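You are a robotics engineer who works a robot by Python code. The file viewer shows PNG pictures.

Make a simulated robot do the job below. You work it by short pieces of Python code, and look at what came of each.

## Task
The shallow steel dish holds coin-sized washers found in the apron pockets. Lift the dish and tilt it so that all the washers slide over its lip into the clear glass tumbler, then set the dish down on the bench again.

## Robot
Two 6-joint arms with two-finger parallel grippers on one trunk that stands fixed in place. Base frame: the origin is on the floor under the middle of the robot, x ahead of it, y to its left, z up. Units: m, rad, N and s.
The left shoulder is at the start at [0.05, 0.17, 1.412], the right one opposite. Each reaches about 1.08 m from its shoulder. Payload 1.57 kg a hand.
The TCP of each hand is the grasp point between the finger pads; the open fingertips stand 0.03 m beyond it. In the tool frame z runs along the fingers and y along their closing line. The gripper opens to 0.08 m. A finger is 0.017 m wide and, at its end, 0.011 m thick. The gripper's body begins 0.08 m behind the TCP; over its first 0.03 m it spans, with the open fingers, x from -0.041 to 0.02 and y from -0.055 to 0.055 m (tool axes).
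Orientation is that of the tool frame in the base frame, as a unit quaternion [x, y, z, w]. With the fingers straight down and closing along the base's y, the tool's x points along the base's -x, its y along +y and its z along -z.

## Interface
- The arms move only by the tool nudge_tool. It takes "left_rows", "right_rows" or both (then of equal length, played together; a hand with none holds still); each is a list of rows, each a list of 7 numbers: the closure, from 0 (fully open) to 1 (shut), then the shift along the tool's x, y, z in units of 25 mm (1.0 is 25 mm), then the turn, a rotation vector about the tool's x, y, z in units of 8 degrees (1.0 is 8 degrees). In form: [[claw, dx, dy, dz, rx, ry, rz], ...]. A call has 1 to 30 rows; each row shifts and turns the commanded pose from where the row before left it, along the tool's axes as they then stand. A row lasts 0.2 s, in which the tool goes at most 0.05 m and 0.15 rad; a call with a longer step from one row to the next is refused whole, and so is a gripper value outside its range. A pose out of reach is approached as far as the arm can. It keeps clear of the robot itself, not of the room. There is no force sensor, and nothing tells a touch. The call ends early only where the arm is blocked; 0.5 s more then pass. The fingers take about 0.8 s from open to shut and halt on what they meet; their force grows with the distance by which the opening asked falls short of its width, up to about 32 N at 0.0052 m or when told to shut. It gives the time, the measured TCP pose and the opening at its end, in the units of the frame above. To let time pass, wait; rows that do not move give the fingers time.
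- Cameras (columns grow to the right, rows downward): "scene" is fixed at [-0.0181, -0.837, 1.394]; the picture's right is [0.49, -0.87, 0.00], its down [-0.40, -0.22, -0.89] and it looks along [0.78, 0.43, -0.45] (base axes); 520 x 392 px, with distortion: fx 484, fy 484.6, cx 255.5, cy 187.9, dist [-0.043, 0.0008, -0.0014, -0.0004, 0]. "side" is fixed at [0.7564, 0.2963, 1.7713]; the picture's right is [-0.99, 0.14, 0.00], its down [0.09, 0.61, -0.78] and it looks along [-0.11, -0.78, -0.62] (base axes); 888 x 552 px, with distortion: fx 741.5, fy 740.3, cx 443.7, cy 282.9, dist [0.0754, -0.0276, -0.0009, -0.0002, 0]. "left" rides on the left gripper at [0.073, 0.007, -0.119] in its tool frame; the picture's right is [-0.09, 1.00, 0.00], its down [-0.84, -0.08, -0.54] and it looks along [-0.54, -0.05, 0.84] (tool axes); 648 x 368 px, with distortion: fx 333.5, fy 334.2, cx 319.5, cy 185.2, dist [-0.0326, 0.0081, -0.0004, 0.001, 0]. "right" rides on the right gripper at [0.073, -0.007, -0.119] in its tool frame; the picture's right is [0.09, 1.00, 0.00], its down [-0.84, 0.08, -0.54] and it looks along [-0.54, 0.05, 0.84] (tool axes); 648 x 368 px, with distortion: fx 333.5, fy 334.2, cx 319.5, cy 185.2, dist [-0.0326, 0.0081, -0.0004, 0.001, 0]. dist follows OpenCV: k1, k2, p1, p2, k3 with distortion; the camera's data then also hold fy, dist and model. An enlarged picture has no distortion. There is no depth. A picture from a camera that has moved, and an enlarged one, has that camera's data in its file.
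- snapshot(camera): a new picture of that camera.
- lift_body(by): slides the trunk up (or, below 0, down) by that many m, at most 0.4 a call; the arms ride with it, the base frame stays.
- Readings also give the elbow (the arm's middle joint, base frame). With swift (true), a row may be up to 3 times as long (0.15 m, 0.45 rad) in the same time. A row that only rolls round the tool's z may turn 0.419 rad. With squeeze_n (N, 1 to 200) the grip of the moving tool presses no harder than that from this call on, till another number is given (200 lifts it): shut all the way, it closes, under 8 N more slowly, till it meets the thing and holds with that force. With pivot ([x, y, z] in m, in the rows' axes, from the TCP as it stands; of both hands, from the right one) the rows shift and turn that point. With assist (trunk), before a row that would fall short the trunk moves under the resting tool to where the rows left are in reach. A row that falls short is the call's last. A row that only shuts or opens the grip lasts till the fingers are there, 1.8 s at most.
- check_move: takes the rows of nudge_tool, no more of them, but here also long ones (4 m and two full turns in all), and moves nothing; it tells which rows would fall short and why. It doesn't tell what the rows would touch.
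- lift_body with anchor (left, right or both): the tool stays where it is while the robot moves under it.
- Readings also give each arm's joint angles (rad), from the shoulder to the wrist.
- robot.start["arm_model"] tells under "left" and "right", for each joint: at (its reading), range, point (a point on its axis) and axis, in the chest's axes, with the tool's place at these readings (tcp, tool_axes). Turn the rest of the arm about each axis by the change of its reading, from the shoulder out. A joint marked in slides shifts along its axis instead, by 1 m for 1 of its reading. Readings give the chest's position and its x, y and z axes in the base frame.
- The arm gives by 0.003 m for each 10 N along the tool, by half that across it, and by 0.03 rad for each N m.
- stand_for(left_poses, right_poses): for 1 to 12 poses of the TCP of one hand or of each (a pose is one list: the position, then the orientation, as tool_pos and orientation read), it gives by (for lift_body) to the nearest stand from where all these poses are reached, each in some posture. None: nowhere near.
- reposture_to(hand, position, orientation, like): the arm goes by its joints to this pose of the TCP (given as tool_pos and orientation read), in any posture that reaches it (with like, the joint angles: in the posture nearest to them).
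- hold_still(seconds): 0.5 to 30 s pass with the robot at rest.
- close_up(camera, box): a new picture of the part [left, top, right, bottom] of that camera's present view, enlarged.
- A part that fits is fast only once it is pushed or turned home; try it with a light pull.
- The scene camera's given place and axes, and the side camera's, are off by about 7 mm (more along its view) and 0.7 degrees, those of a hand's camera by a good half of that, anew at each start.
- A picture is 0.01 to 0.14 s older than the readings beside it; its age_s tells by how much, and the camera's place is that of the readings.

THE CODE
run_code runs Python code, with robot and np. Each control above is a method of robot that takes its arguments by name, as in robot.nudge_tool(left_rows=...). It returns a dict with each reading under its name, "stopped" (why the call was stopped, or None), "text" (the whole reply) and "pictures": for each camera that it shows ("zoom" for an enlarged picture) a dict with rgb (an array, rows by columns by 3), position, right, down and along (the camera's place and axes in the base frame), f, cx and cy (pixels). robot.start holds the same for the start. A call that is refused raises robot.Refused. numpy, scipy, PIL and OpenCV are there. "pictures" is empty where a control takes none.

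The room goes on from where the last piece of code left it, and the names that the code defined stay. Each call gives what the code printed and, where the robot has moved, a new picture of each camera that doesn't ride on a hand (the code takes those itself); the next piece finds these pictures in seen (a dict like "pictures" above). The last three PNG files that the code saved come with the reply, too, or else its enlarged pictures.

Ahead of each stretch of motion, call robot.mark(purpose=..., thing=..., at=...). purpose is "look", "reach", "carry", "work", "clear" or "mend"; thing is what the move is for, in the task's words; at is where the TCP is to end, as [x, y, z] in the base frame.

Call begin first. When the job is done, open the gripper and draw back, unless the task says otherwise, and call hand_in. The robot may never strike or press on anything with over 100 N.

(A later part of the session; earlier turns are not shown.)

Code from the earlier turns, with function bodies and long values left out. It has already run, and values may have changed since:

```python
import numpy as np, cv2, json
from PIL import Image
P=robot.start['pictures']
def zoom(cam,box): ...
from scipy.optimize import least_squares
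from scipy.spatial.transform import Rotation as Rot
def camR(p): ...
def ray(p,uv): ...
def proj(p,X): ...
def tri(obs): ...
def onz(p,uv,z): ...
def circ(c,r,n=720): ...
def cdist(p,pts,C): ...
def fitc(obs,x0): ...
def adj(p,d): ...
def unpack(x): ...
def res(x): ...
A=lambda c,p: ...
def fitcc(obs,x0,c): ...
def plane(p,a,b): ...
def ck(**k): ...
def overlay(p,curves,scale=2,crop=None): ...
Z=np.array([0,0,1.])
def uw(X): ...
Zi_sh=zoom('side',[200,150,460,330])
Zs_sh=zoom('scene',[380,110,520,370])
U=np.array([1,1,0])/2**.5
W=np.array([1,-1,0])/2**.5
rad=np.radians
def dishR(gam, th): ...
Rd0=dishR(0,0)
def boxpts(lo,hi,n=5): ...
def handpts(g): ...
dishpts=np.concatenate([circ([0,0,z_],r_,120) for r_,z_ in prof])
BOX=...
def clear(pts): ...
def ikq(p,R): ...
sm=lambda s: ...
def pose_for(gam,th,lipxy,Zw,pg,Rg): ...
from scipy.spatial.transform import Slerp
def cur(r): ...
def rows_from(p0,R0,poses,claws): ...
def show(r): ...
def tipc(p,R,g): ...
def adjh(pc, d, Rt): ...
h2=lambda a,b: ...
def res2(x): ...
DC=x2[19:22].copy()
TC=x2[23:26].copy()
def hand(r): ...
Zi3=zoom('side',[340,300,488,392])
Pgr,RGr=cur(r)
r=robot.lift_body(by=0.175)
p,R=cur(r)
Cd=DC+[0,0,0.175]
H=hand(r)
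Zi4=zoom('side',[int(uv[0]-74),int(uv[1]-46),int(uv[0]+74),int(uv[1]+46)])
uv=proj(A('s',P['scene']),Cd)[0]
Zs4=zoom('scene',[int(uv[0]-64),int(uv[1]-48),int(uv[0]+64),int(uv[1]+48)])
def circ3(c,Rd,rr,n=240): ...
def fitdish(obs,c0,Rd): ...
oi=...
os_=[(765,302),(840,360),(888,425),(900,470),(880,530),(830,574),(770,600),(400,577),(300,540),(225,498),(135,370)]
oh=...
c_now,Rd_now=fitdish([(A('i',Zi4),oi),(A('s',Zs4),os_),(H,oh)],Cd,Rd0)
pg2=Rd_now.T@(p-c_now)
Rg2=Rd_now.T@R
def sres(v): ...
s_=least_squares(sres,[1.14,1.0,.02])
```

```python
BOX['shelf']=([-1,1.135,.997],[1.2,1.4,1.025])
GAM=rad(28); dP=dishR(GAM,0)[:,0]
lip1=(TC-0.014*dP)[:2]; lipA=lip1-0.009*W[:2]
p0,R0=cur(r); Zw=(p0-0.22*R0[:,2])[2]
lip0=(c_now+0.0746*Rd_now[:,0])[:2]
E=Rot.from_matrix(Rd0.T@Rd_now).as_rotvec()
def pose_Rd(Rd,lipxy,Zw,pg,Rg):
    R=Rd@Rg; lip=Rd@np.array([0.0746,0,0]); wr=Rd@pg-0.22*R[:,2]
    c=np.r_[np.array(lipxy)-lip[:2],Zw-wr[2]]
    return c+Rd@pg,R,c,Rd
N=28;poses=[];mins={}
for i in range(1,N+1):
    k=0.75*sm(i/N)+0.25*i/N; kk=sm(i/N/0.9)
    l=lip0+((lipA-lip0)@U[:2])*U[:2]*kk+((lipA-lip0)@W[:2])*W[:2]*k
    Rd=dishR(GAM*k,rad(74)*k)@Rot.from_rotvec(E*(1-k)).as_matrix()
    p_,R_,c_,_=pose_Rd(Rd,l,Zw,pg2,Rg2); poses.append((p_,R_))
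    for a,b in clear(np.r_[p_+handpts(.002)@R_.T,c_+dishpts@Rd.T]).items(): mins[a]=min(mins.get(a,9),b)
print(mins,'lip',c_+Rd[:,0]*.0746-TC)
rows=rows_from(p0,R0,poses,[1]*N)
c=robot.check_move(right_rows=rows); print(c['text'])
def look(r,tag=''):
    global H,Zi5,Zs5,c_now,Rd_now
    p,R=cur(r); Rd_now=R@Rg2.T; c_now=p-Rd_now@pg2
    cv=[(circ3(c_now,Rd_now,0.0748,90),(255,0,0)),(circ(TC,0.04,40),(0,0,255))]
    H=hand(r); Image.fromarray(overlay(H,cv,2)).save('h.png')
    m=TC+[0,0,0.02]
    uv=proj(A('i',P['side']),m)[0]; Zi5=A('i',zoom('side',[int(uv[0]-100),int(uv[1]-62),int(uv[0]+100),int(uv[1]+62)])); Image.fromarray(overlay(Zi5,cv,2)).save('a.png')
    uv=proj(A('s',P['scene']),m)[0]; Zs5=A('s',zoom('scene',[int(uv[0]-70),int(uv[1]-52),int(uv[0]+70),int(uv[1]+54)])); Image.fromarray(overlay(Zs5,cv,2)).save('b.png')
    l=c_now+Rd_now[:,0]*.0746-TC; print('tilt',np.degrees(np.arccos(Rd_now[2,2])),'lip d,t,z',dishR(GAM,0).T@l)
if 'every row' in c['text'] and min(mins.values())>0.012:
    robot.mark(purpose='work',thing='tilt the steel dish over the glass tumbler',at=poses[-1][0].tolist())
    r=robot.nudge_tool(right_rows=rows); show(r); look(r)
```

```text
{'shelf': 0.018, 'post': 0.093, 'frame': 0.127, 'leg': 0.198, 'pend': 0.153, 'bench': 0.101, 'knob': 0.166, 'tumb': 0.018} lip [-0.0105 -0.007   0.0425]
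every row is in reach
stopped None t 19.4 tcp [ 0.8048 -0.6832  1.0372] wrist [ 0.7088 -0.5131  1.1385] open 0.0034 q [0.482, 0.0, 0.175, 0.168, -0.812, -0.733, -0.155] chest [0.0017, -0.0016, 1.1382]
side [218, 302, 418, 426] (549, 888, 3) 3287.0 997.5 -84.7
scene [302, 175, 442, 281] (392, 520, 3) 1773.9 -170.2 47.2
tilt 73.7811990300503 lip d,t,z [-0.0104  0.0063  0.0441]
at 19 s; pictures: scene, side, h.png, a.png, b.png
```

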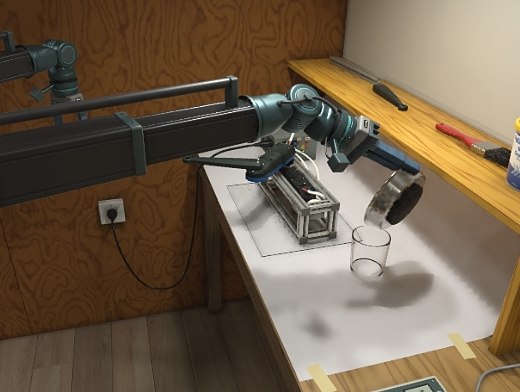

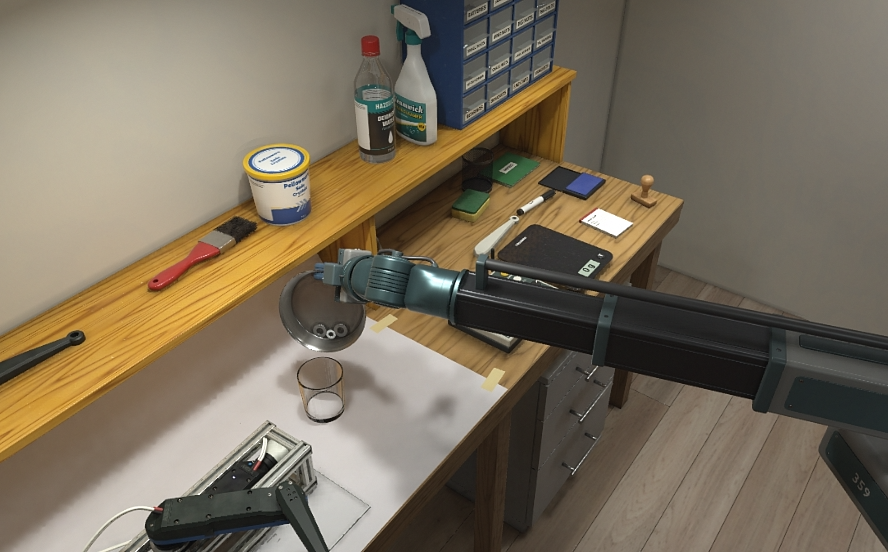

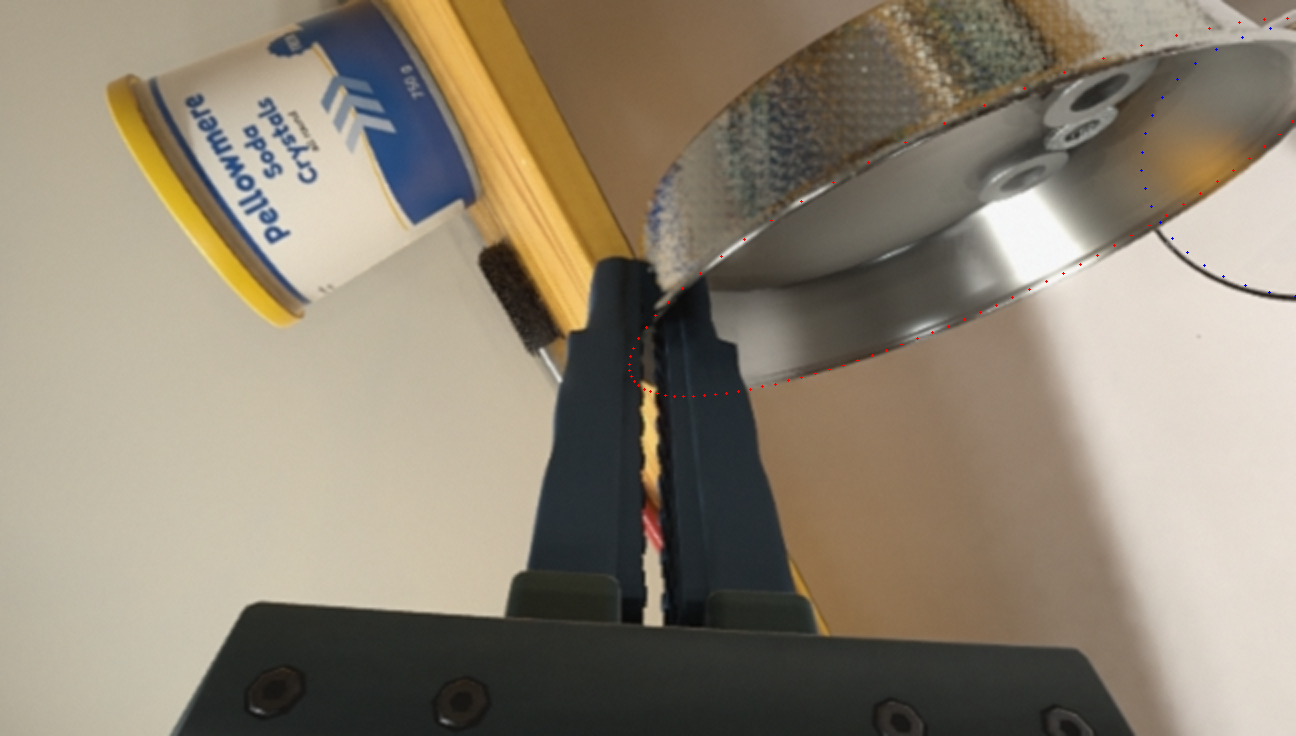

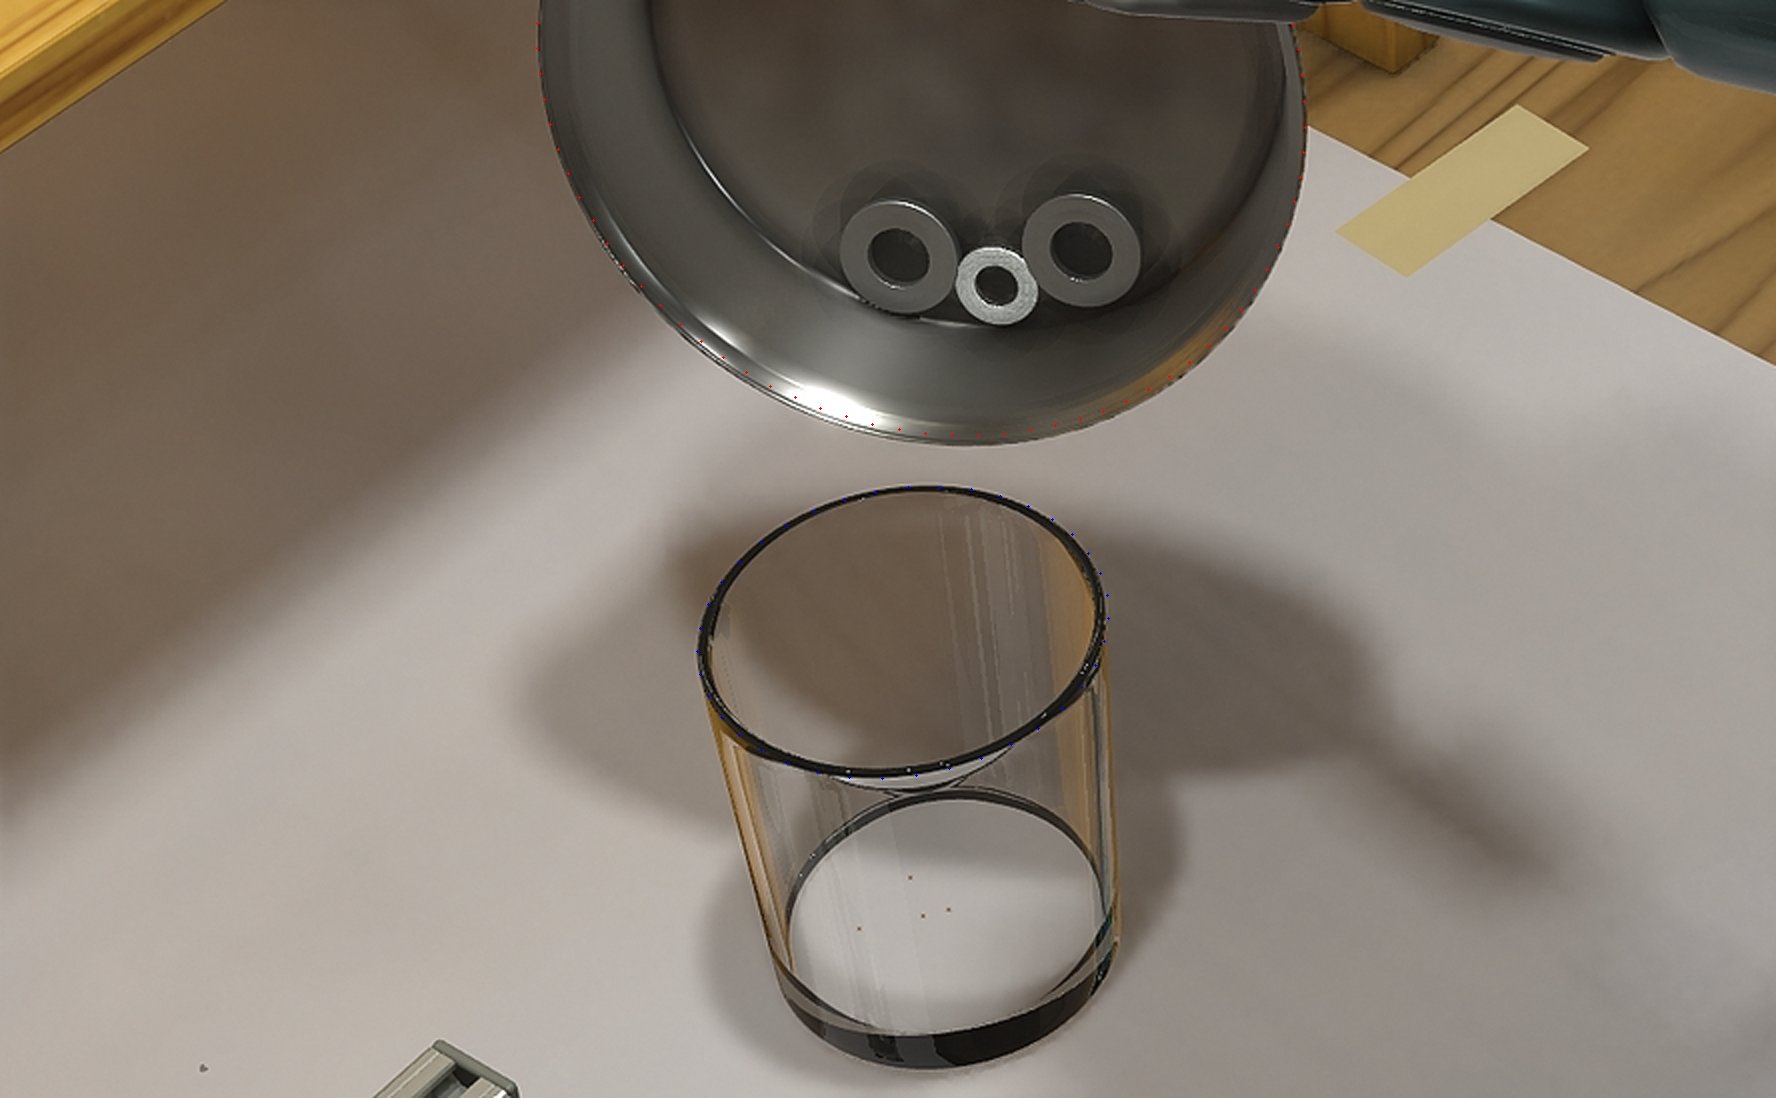

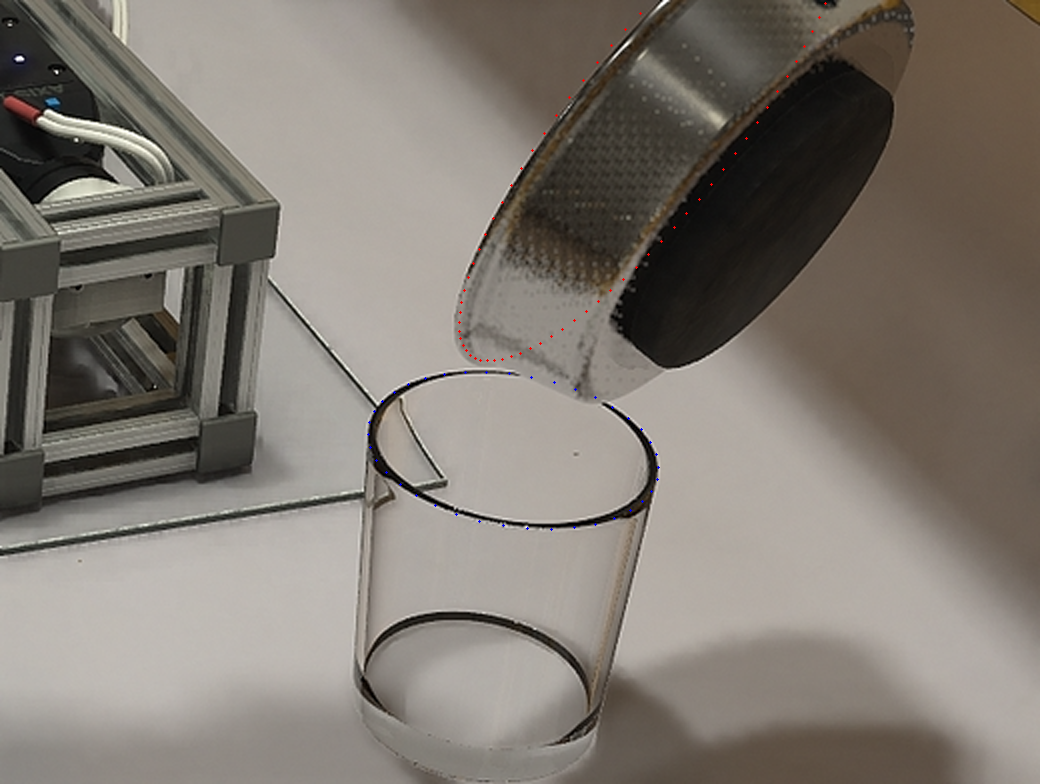

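```python
oi=[(538,30),(545,110),(580,200),(640,290),(720,362),(820,417),(920,443),(1000,444),(1100,420),(1190,367),(1260,290),(1300,190),(1308,110),(1298,30)]
os_=[(655,0),(600,65),(540,152),(490,228),(462,285),(455,325),(465,355),(485,366)]
oh=[(700,280),(800,205),(900,148),(1000,103),(1120,56),(1240,32),(1280,140),(1200,198),(1100,256),(980,314),(860,358),(760,384)]
p,R=cur(r)
c_now,Rd_now=fitdish([(Zi5,oi),(Zs5,os_),(H,oh)],c_now,Rd_now)
pg2=Rd_now.T@(p-c_now); Rg2=Rd_now.T@R; print(pg2)
F=dishR(GAM,0)
print('tilt',np.degrees(np.arccos(Rd_now[2,2])),'lip',F.T@(c_now+Rd_now[:,0]*.0748-TC),'normal',F.T@Rd_now[:,2])
def onplane(pc,uv,c,n):
    o,d_=ray(pc,uv); return o+d_*((c-o)@n)/(d_@n)
for q in [(898,257),(997,285),(1081,251)]:
    X=onplane(Zi5,h2(*q),c_now-0.0255*Rd_now[:,2],Rd_now[:,2]); print(F.T@(X-TC),Rd_now.T@(X-c_now))
for dz in (0.03,0.034,0.038,0.042): print(dz,clear(c_now+dishpts@Rd_now.T-Z*dz)['tumb'])
```

```text
dish fit shift [ 0.0002  0.0004 -0.0017] tilt [ 0.3369 -0.41  ] rms mm 0.6368590780820494
[-0.0734  0.01    0.0034]
tilt 73.36859583647613 lip [-0.0094  0.0062  0.0424] normal [ 0.9582 -0.0047  0.2862]
[-0.0415 -0.0062  0.0603] [ 0.0485 -0.0127 -0.0255]
[-0.0403  0.0137  0.0566] [ 0.0523  0.0072 -0.0255]
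[-0.0428  0.0308  0.0654] [ 0.0429  0.0242 -0.0255]
0.03 0.014
0.034 0.01
0.038 0.006
0.042 0.002
at 19 s; pictures: none, as the robot has not moved
```

```python
def tilt_to(r,th1,lip_dt,N):
    p0,R0=cur(r); Zw=(p0-0.22*R0[:,2])[2]
    Rda=R0@Rg2.T; ca=p0-Rda@pg2; la=(ca+0.0746*Rda[:,0])[:2]
    lb=(TC+F@np.r_[lip_dt,0])[:2]
    sl=Slerp([0,1],Rot.from_matrix([Rda,dishR(GAM,rad(th1))])); poses=[];mins={}
    for i in range(1,N+1):
        k=0.4*sm(i/N)+0.6*i/N; Rd=sl(k).as_matrix()
        p_,R_,c_,_=pose_Rd(Rd,la+(lb-la)*sm(i/N/0.8),Zw,pg2,Rg2); poses.append((p_,R_))
        for a,b in clear(np.r_[p_+handpts(.002)@R_.T,c_+dishpts@Rd.T]).items(): mins[a]=min(mins.get(a,9),b)
    print(mins,'lip end',F.T@(c_+Rd[:,0]*.0746-TC))
    rows=rows_from(p0,R0,poses,[1]*N); c=robot.check_move(right_rows=rows)
    assert 'every row' in c['text'],c['text']
    assert min(mins.values())>0.002
    robot.mark(purpose='work',thing='pour the washers into the glass tumbler',at=poses[-1][0].tolist())
    r=robot.nudge_tool(right_rows=rows); show(r); return r
def lower(r,by):
    robot.mark(purpose='work',thing='pour the washers into the glass tumbler',at=(cur(r)[0]-Z*by).tolist())
    r=robot.lift_body(by=-by); show(r); return r
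r=lower(r,0.035)
r=tilt_to(r,82,(-0.014,-0.004),9)
look(r)
```

```text
stopped None t 20.4 tcp [ 0.8039 -0.6838  1.0014] wrist [ 0.7079 -0.5137  1.1027] open 0.0034 q [0.482, 0.0, 0.173, 0.168, -0.812, -0.733, -0.155] chest [0.0017, -0.0009, 1.1035]
{'shelf': 0.019, 'post': 0.188, 'frame': 0.122, 'leg': 0.165, 'pend': 0.248, 'bench': 0.098, 'knob': 0.287, 'tumb': 0.01} lip end [-0.014  -0.004   0.0227]
stopped None t 22.5 tcp [ 0.8221 -0.6703  1.0213] wrist [ 0.7307 -0.4875  1.1028] open 0.0034 q [0.436, 0.0, 0.178, 0.171, -1.002, -0.754, -0.106] chest [0.0016, -0.0009, 1.1027]
side [218, 302, 418, 426] (549, 888, 3) 3287.0 997.5 -84.7
scene [302, 175, 442, 281] (392, 520, 3) 1773.9 -170.2 47.2
tilt 82.30622641193735 lip d,t,z [-0.0147 -0.0041  0.0222]
at 23 s; pictures: scene, side, h.png, a.png, b.png
```

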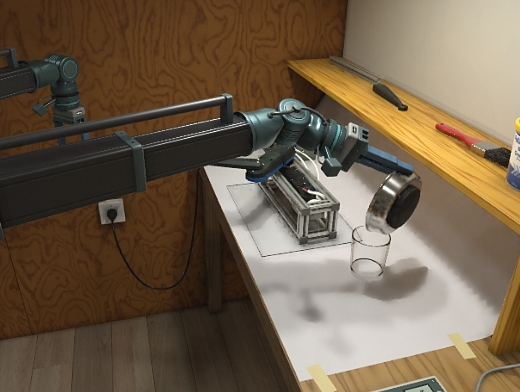

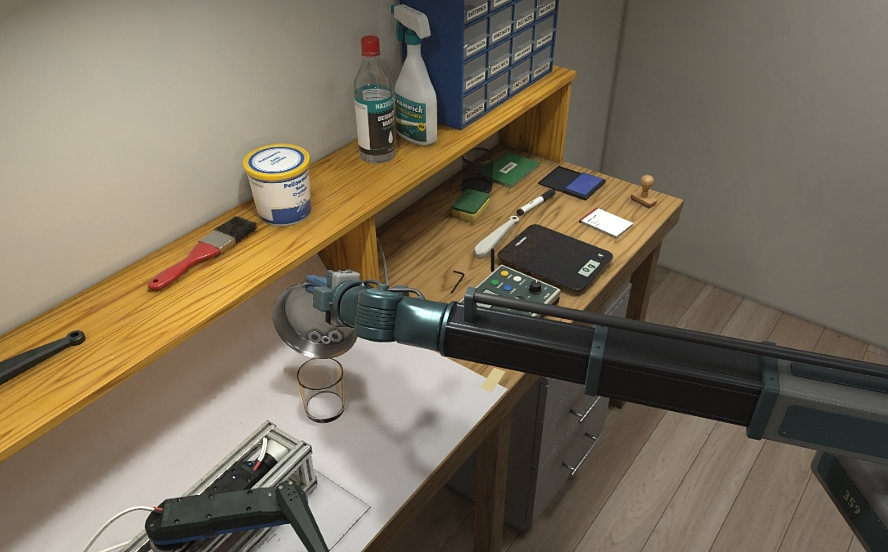

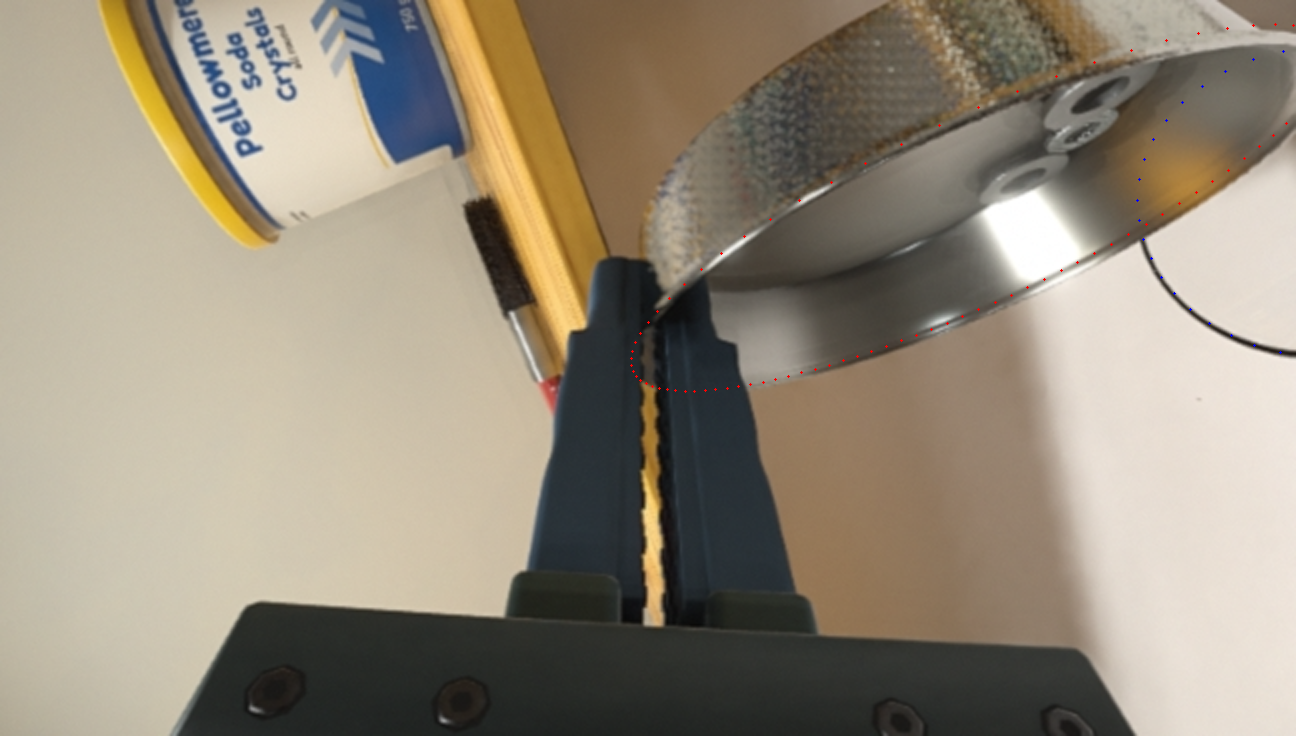

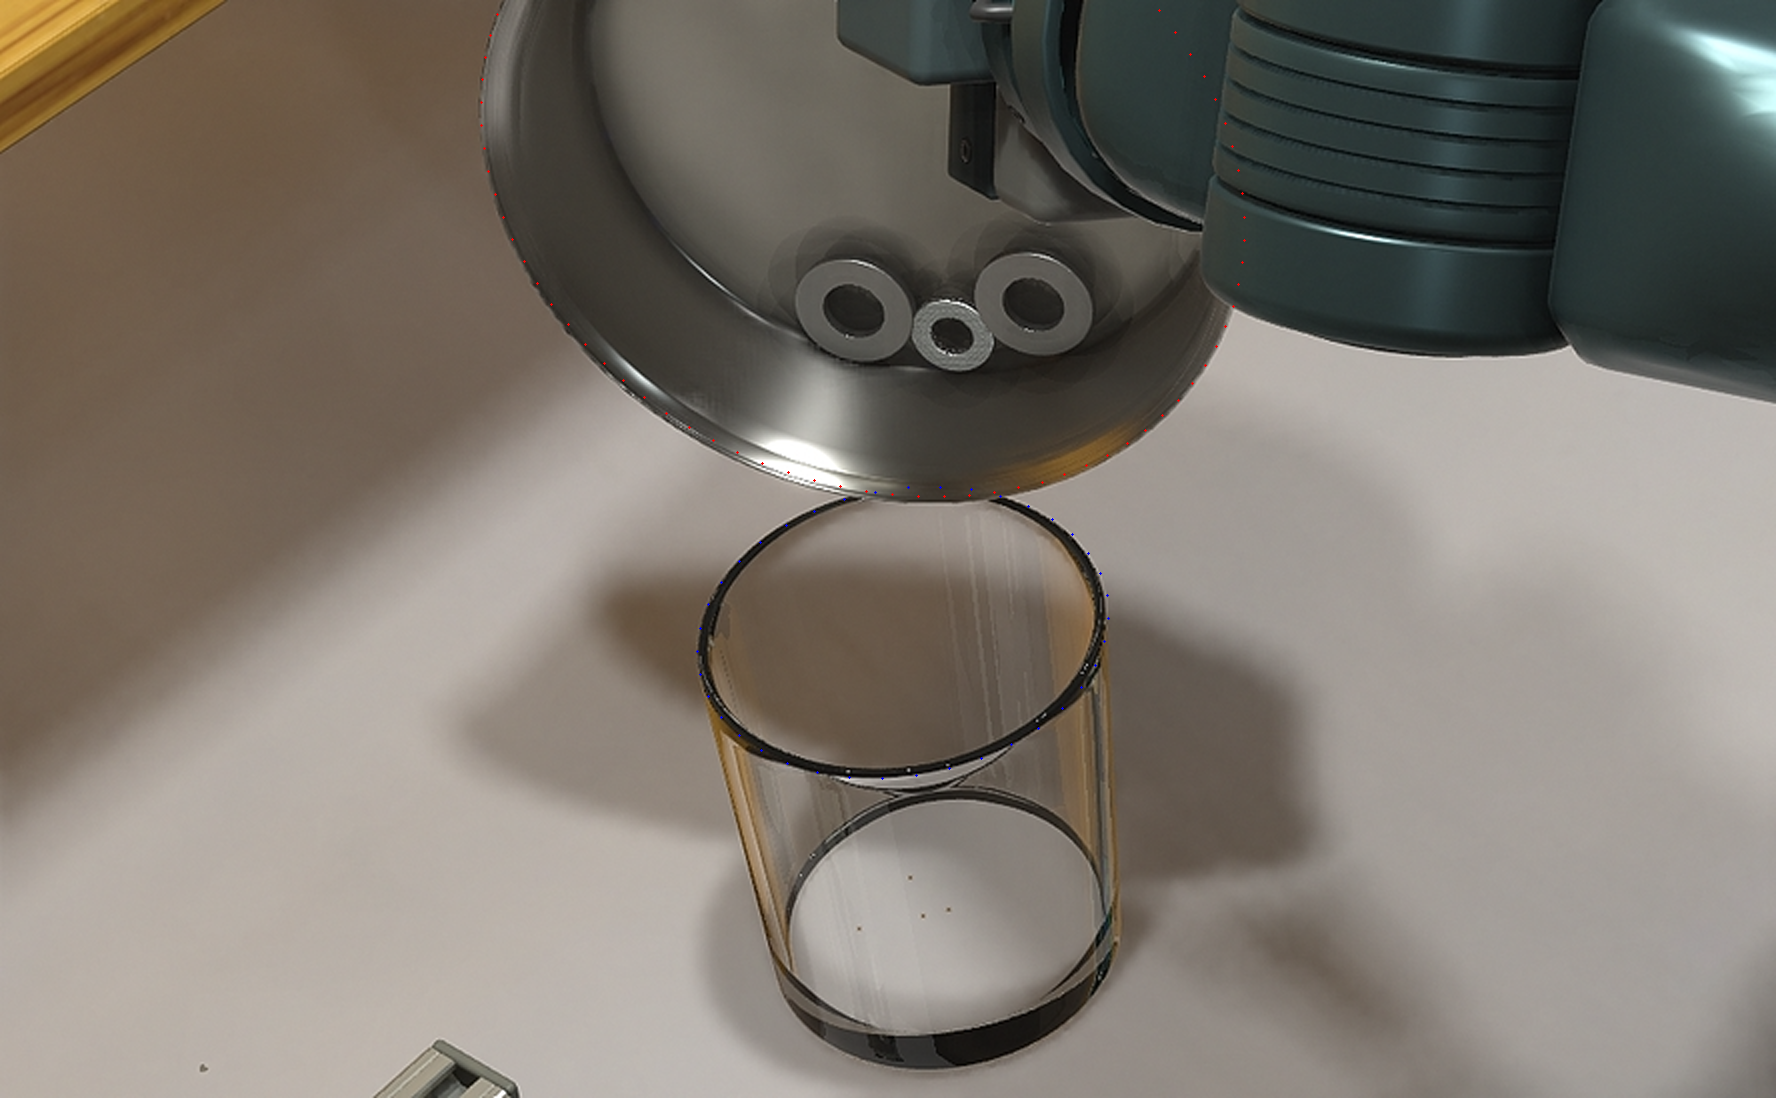

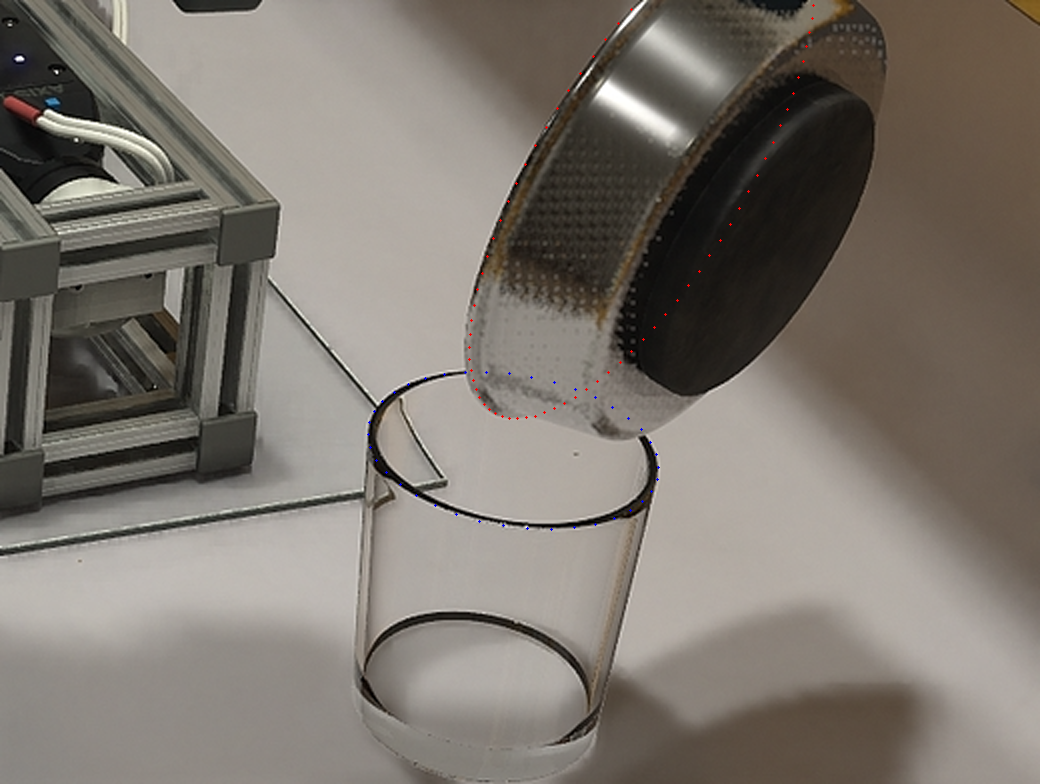

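```python
r=lower(r,0.020)
r=tilt_to(r,90,(-0.014,-0.004),9)
look(r)
```

```text
stopped None t 23.5 tcp [ 0.8216 -0.6708  1.0008] wrist [ 0.7302 -0.488   1.0823] open 0.0034 q [0.438, 0.0, 0.178, 0.171, -1.002, -0.754, -0.106] chest [0.0017, 0.0001, 1.0833]
{'shelf': 0.022, 'post': 0.202, 'frame': 0.123, 'leg': 0.133, 'pend': 0.256, 'bench': 0.094, 'knob': 0.298, 'tumb': 0.008} lip end [-0.014  -0.004   0.0227]
stopped None t 25.9 tcp [ 0.8283 -0.6501  1.0213] wrist [ 0.7388 -0.4582  1.0809] open 0.0034 q [0.396, 0.0, 0.175, 0.169, -1.176, -0.777, -0.045] chest [0.0017, 0.0001, 1.0833]
side [218, 302, 418, 426] (549, 888, 3) 3287.0 997.5 -84.7
scene [302, 175, 442, 281] (392, 520, 3) 1773.9 -170.2 47.2
tilt 89.79469894189718 lip d,t,z [-0.0129 -0.0061  0.0214]
at 26 s; pictures: scene, side, h.png, a.png, b.png
```

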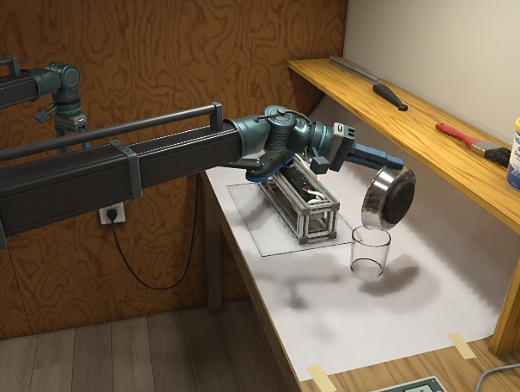

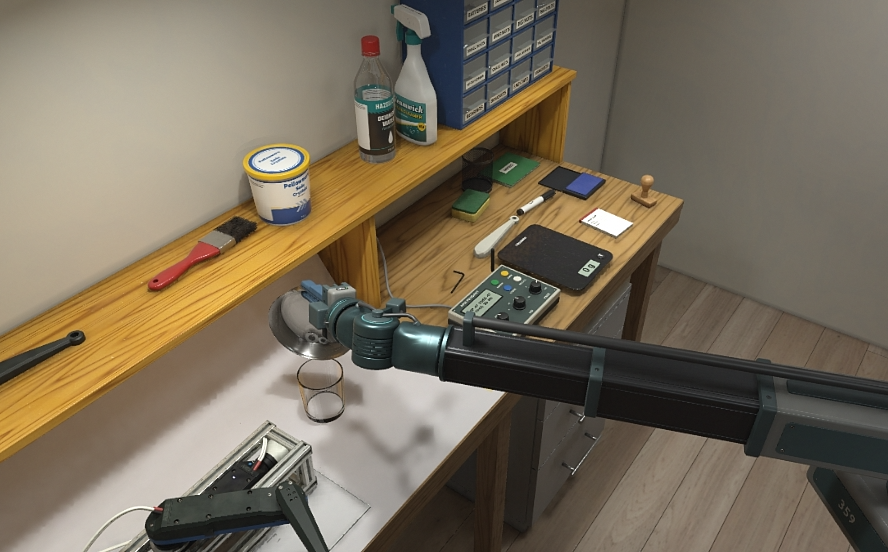

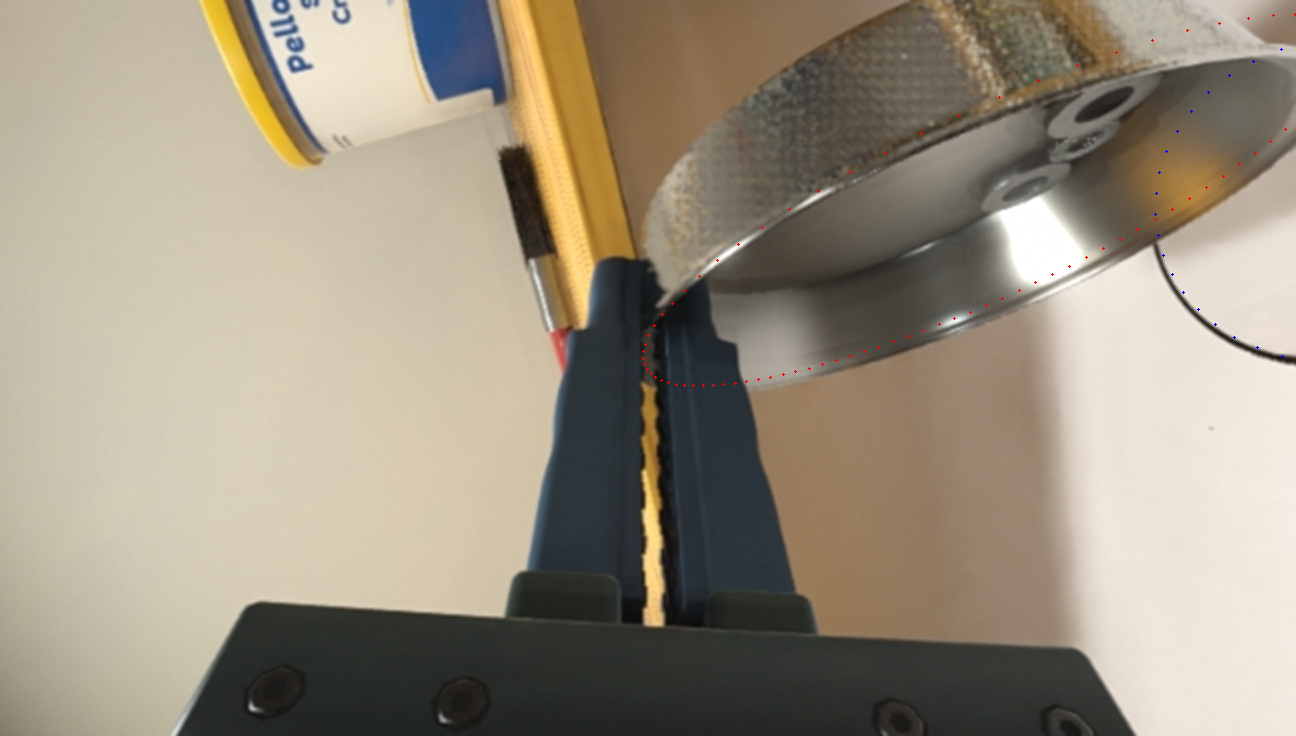

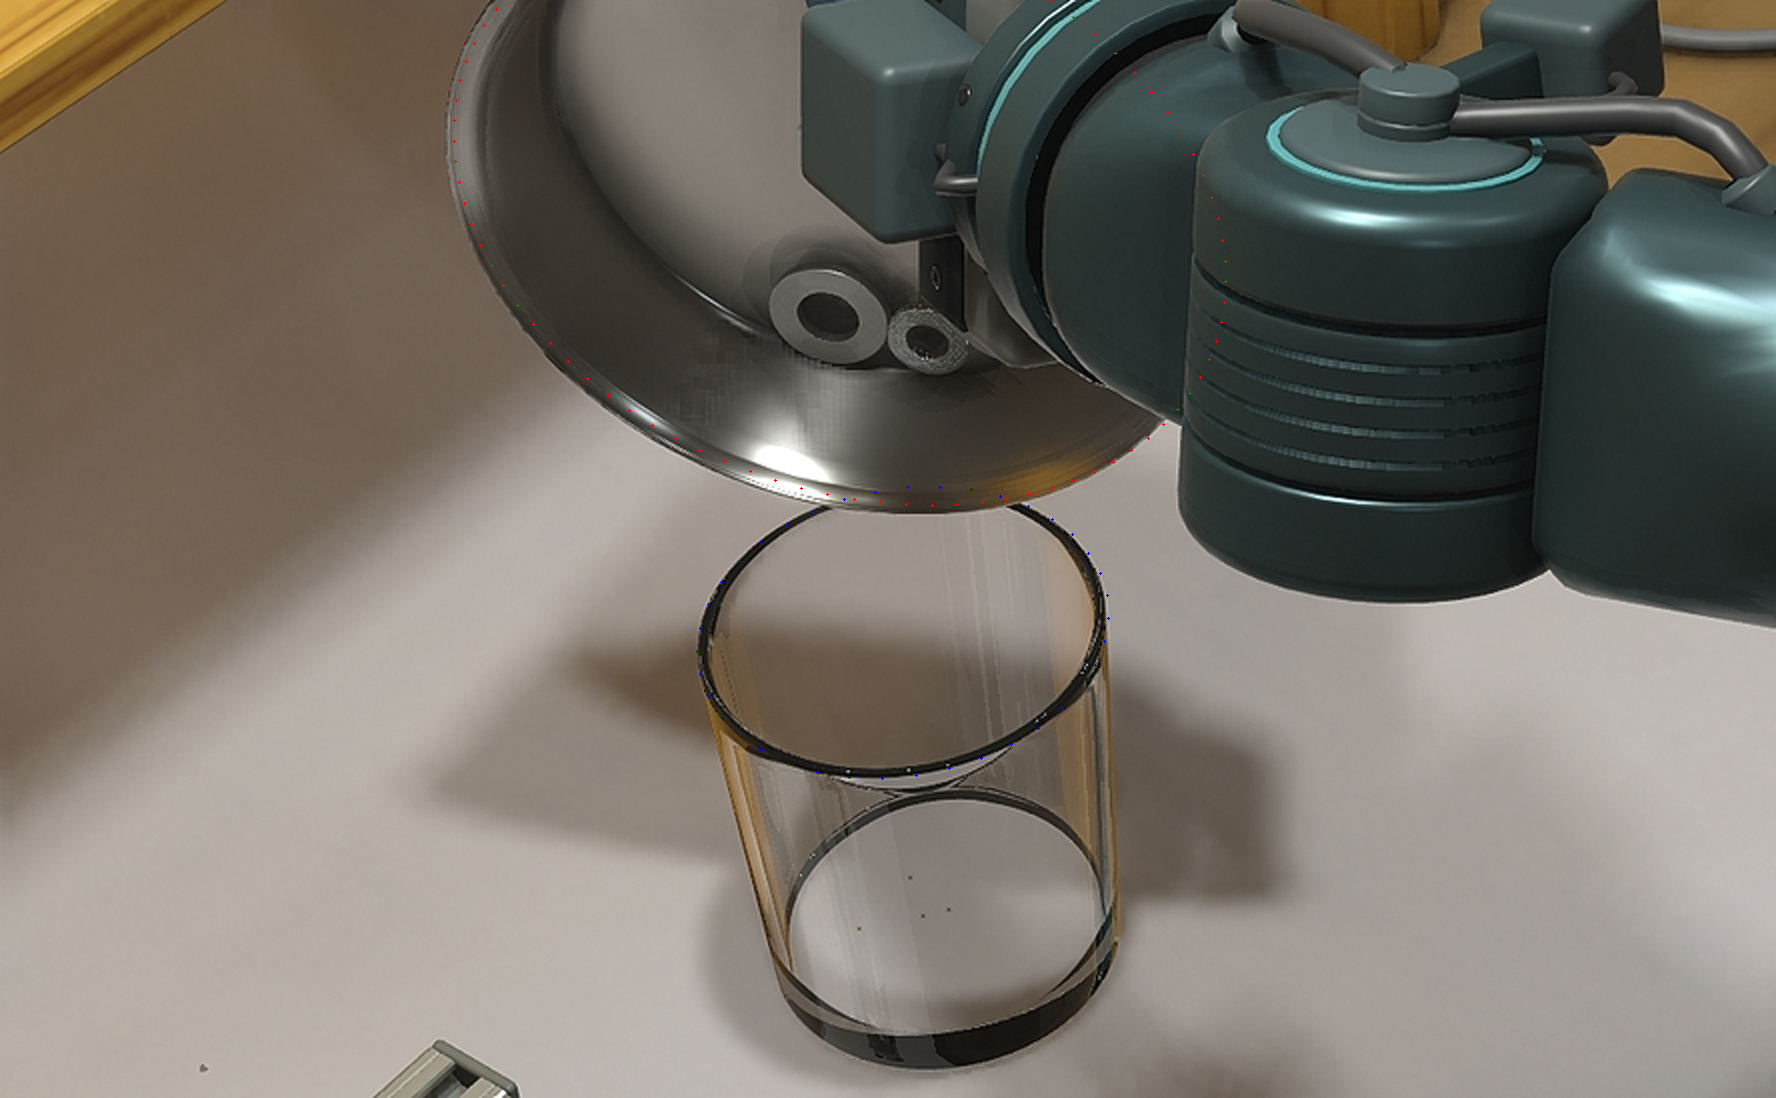

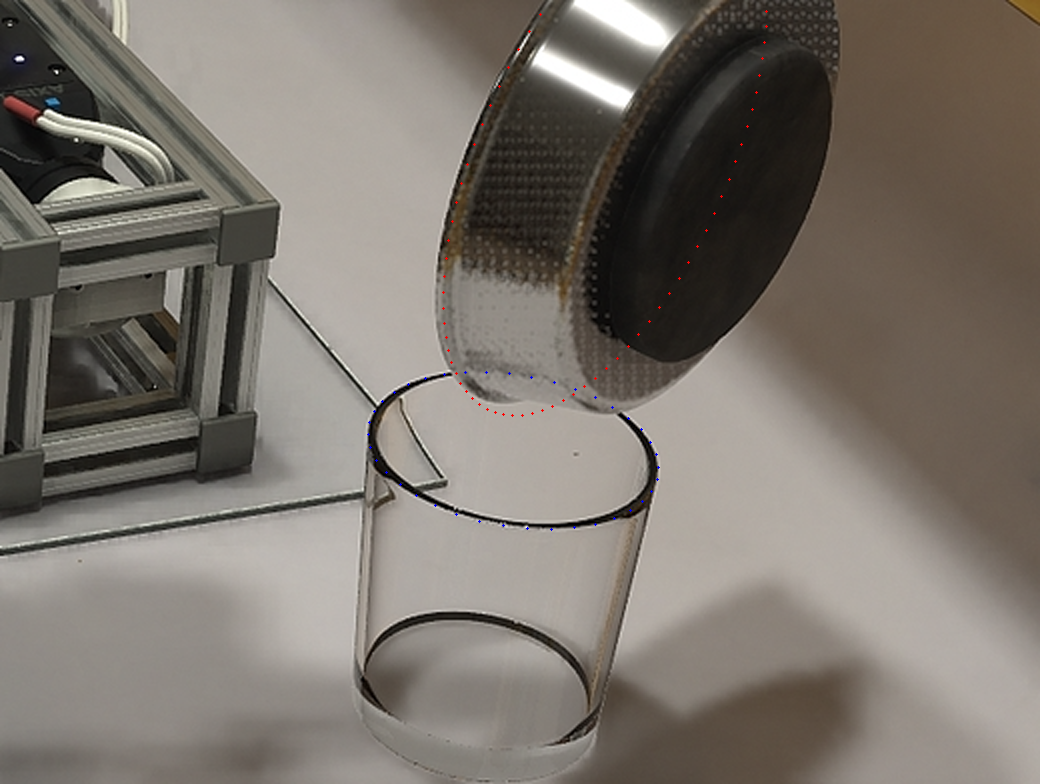

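```python
oi=[(485,5),(455,70),(447,150),(465,225),(520,315),(600,392),(700,457),(810,499),(920,514),(1020,503),(1100,473),(1160,428)]
os_=[(540,3),(505,65),(470,140),(445,220),(436,290),(441,340),(458,380),(485,403)]
oh=[(700,283),(800,208),(900,154),(1000,112),(1120,68),(1240,47),(1280,160),(1200,215),(1100,270),(980,324),(860,365),(760,388)]
p,R=cur(r)
c_now,Rd_now=fitdish([(Zi5,oi),(Zs5,os_),(H,oh)],c_now,Rd_now)
pg2=Rd_now.T@(p-c_now); Rg2=Rd_now.T@R; print(pg2)
print('tilt',np.degrees(np.arccos(Rd_now[2,2])),'lip',F.T@(c_now+Rd_now[:,0]*.0748-TC),'normal',F.T@Rd_now[:,2],'d',F.T@Rd_now[:,0])
for q in [(828,316),(929,341)]:
    X=onplane(Zi5,h2(*q),c_now-0.0255*Rd_now[:,2],Rd_now[:,2]); print(F.T@(X-TC),Rd_now.T@(X-c_now))
for dz in (0.02,0.022,0.024,0.026): print(dz,clear(c_now+dishpts@Rd_now.T-Z*dz)['tumb'])
```

```text
dish fit shift [0.0014 0.0025 0.002 ] tilt [ 0.02   -1.6606] rms mm 0.7854256609600032
[-0.0713  0.0107  0.0026]
tilt 88.13404815031657 lip [-0.0079 -0.0067  0.0233] normal [ 0.9995 -0.0025  0.0326] d [ 0.0325 -0.0047 -0.9995]
[-0.0343 -0.0195  0.0495] [ 0.0478 -0.013  -0.0255]
[-0.0341  0.0005  0.0457] [ 0.0516  0.007  -0.0255]
0.02 0.009
0.022 0.007
0.024 0.005
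0.026 0.004
at 26 s; pictures: none, as the robot has not moved
```

```python
r=lower(r,0.022)
r=tilt_to(r,96,(-0.015,-0.004),10)
look(r)
```

```text
stopped None t 26.9 tcp [ 0.8273 -0.6508  1.0018] wrist [ 0.7378 -0.4589  1.0614] open 0.0034 q [0.398, 0.0, 0.175, 0.169, -1.176, -0.777, -0.045] chest [0.0025, -0.0006, 1.062]
{'shelf': 0.024, 'post': 0.219, 'frame': 0.116, 'leg': 0.1, 'pend': 0.267, 'bench': 0.096, 'knob': 0.308, 'tumb': 0.011} lip end [-0.015  -0.004   0.0264]
stopped None t 29.3 tcp [ 0.8318 -0.6365  1.0208] wrist [ 0.7429 -0.4389  1.0591] open 0.0034 q [0.37, 0.0, 0.173, 0.168, -1.325, -0.794, -0.028] chest [0.0026, -0.0006, 1.062]
side [218, 302, 418, 426] (549, 888, 3) 3287.0 997.5 -84.7
scene [302, 175, 442, 281] (392, 520, 3) 1773.9 -170.2 47.2
tilt 96.00751054379377 lip d,t,z [-0.0138 -0.0053  0.024 ]
at 29 s; pictures: scene, side, h.png, a.png, b.png
```

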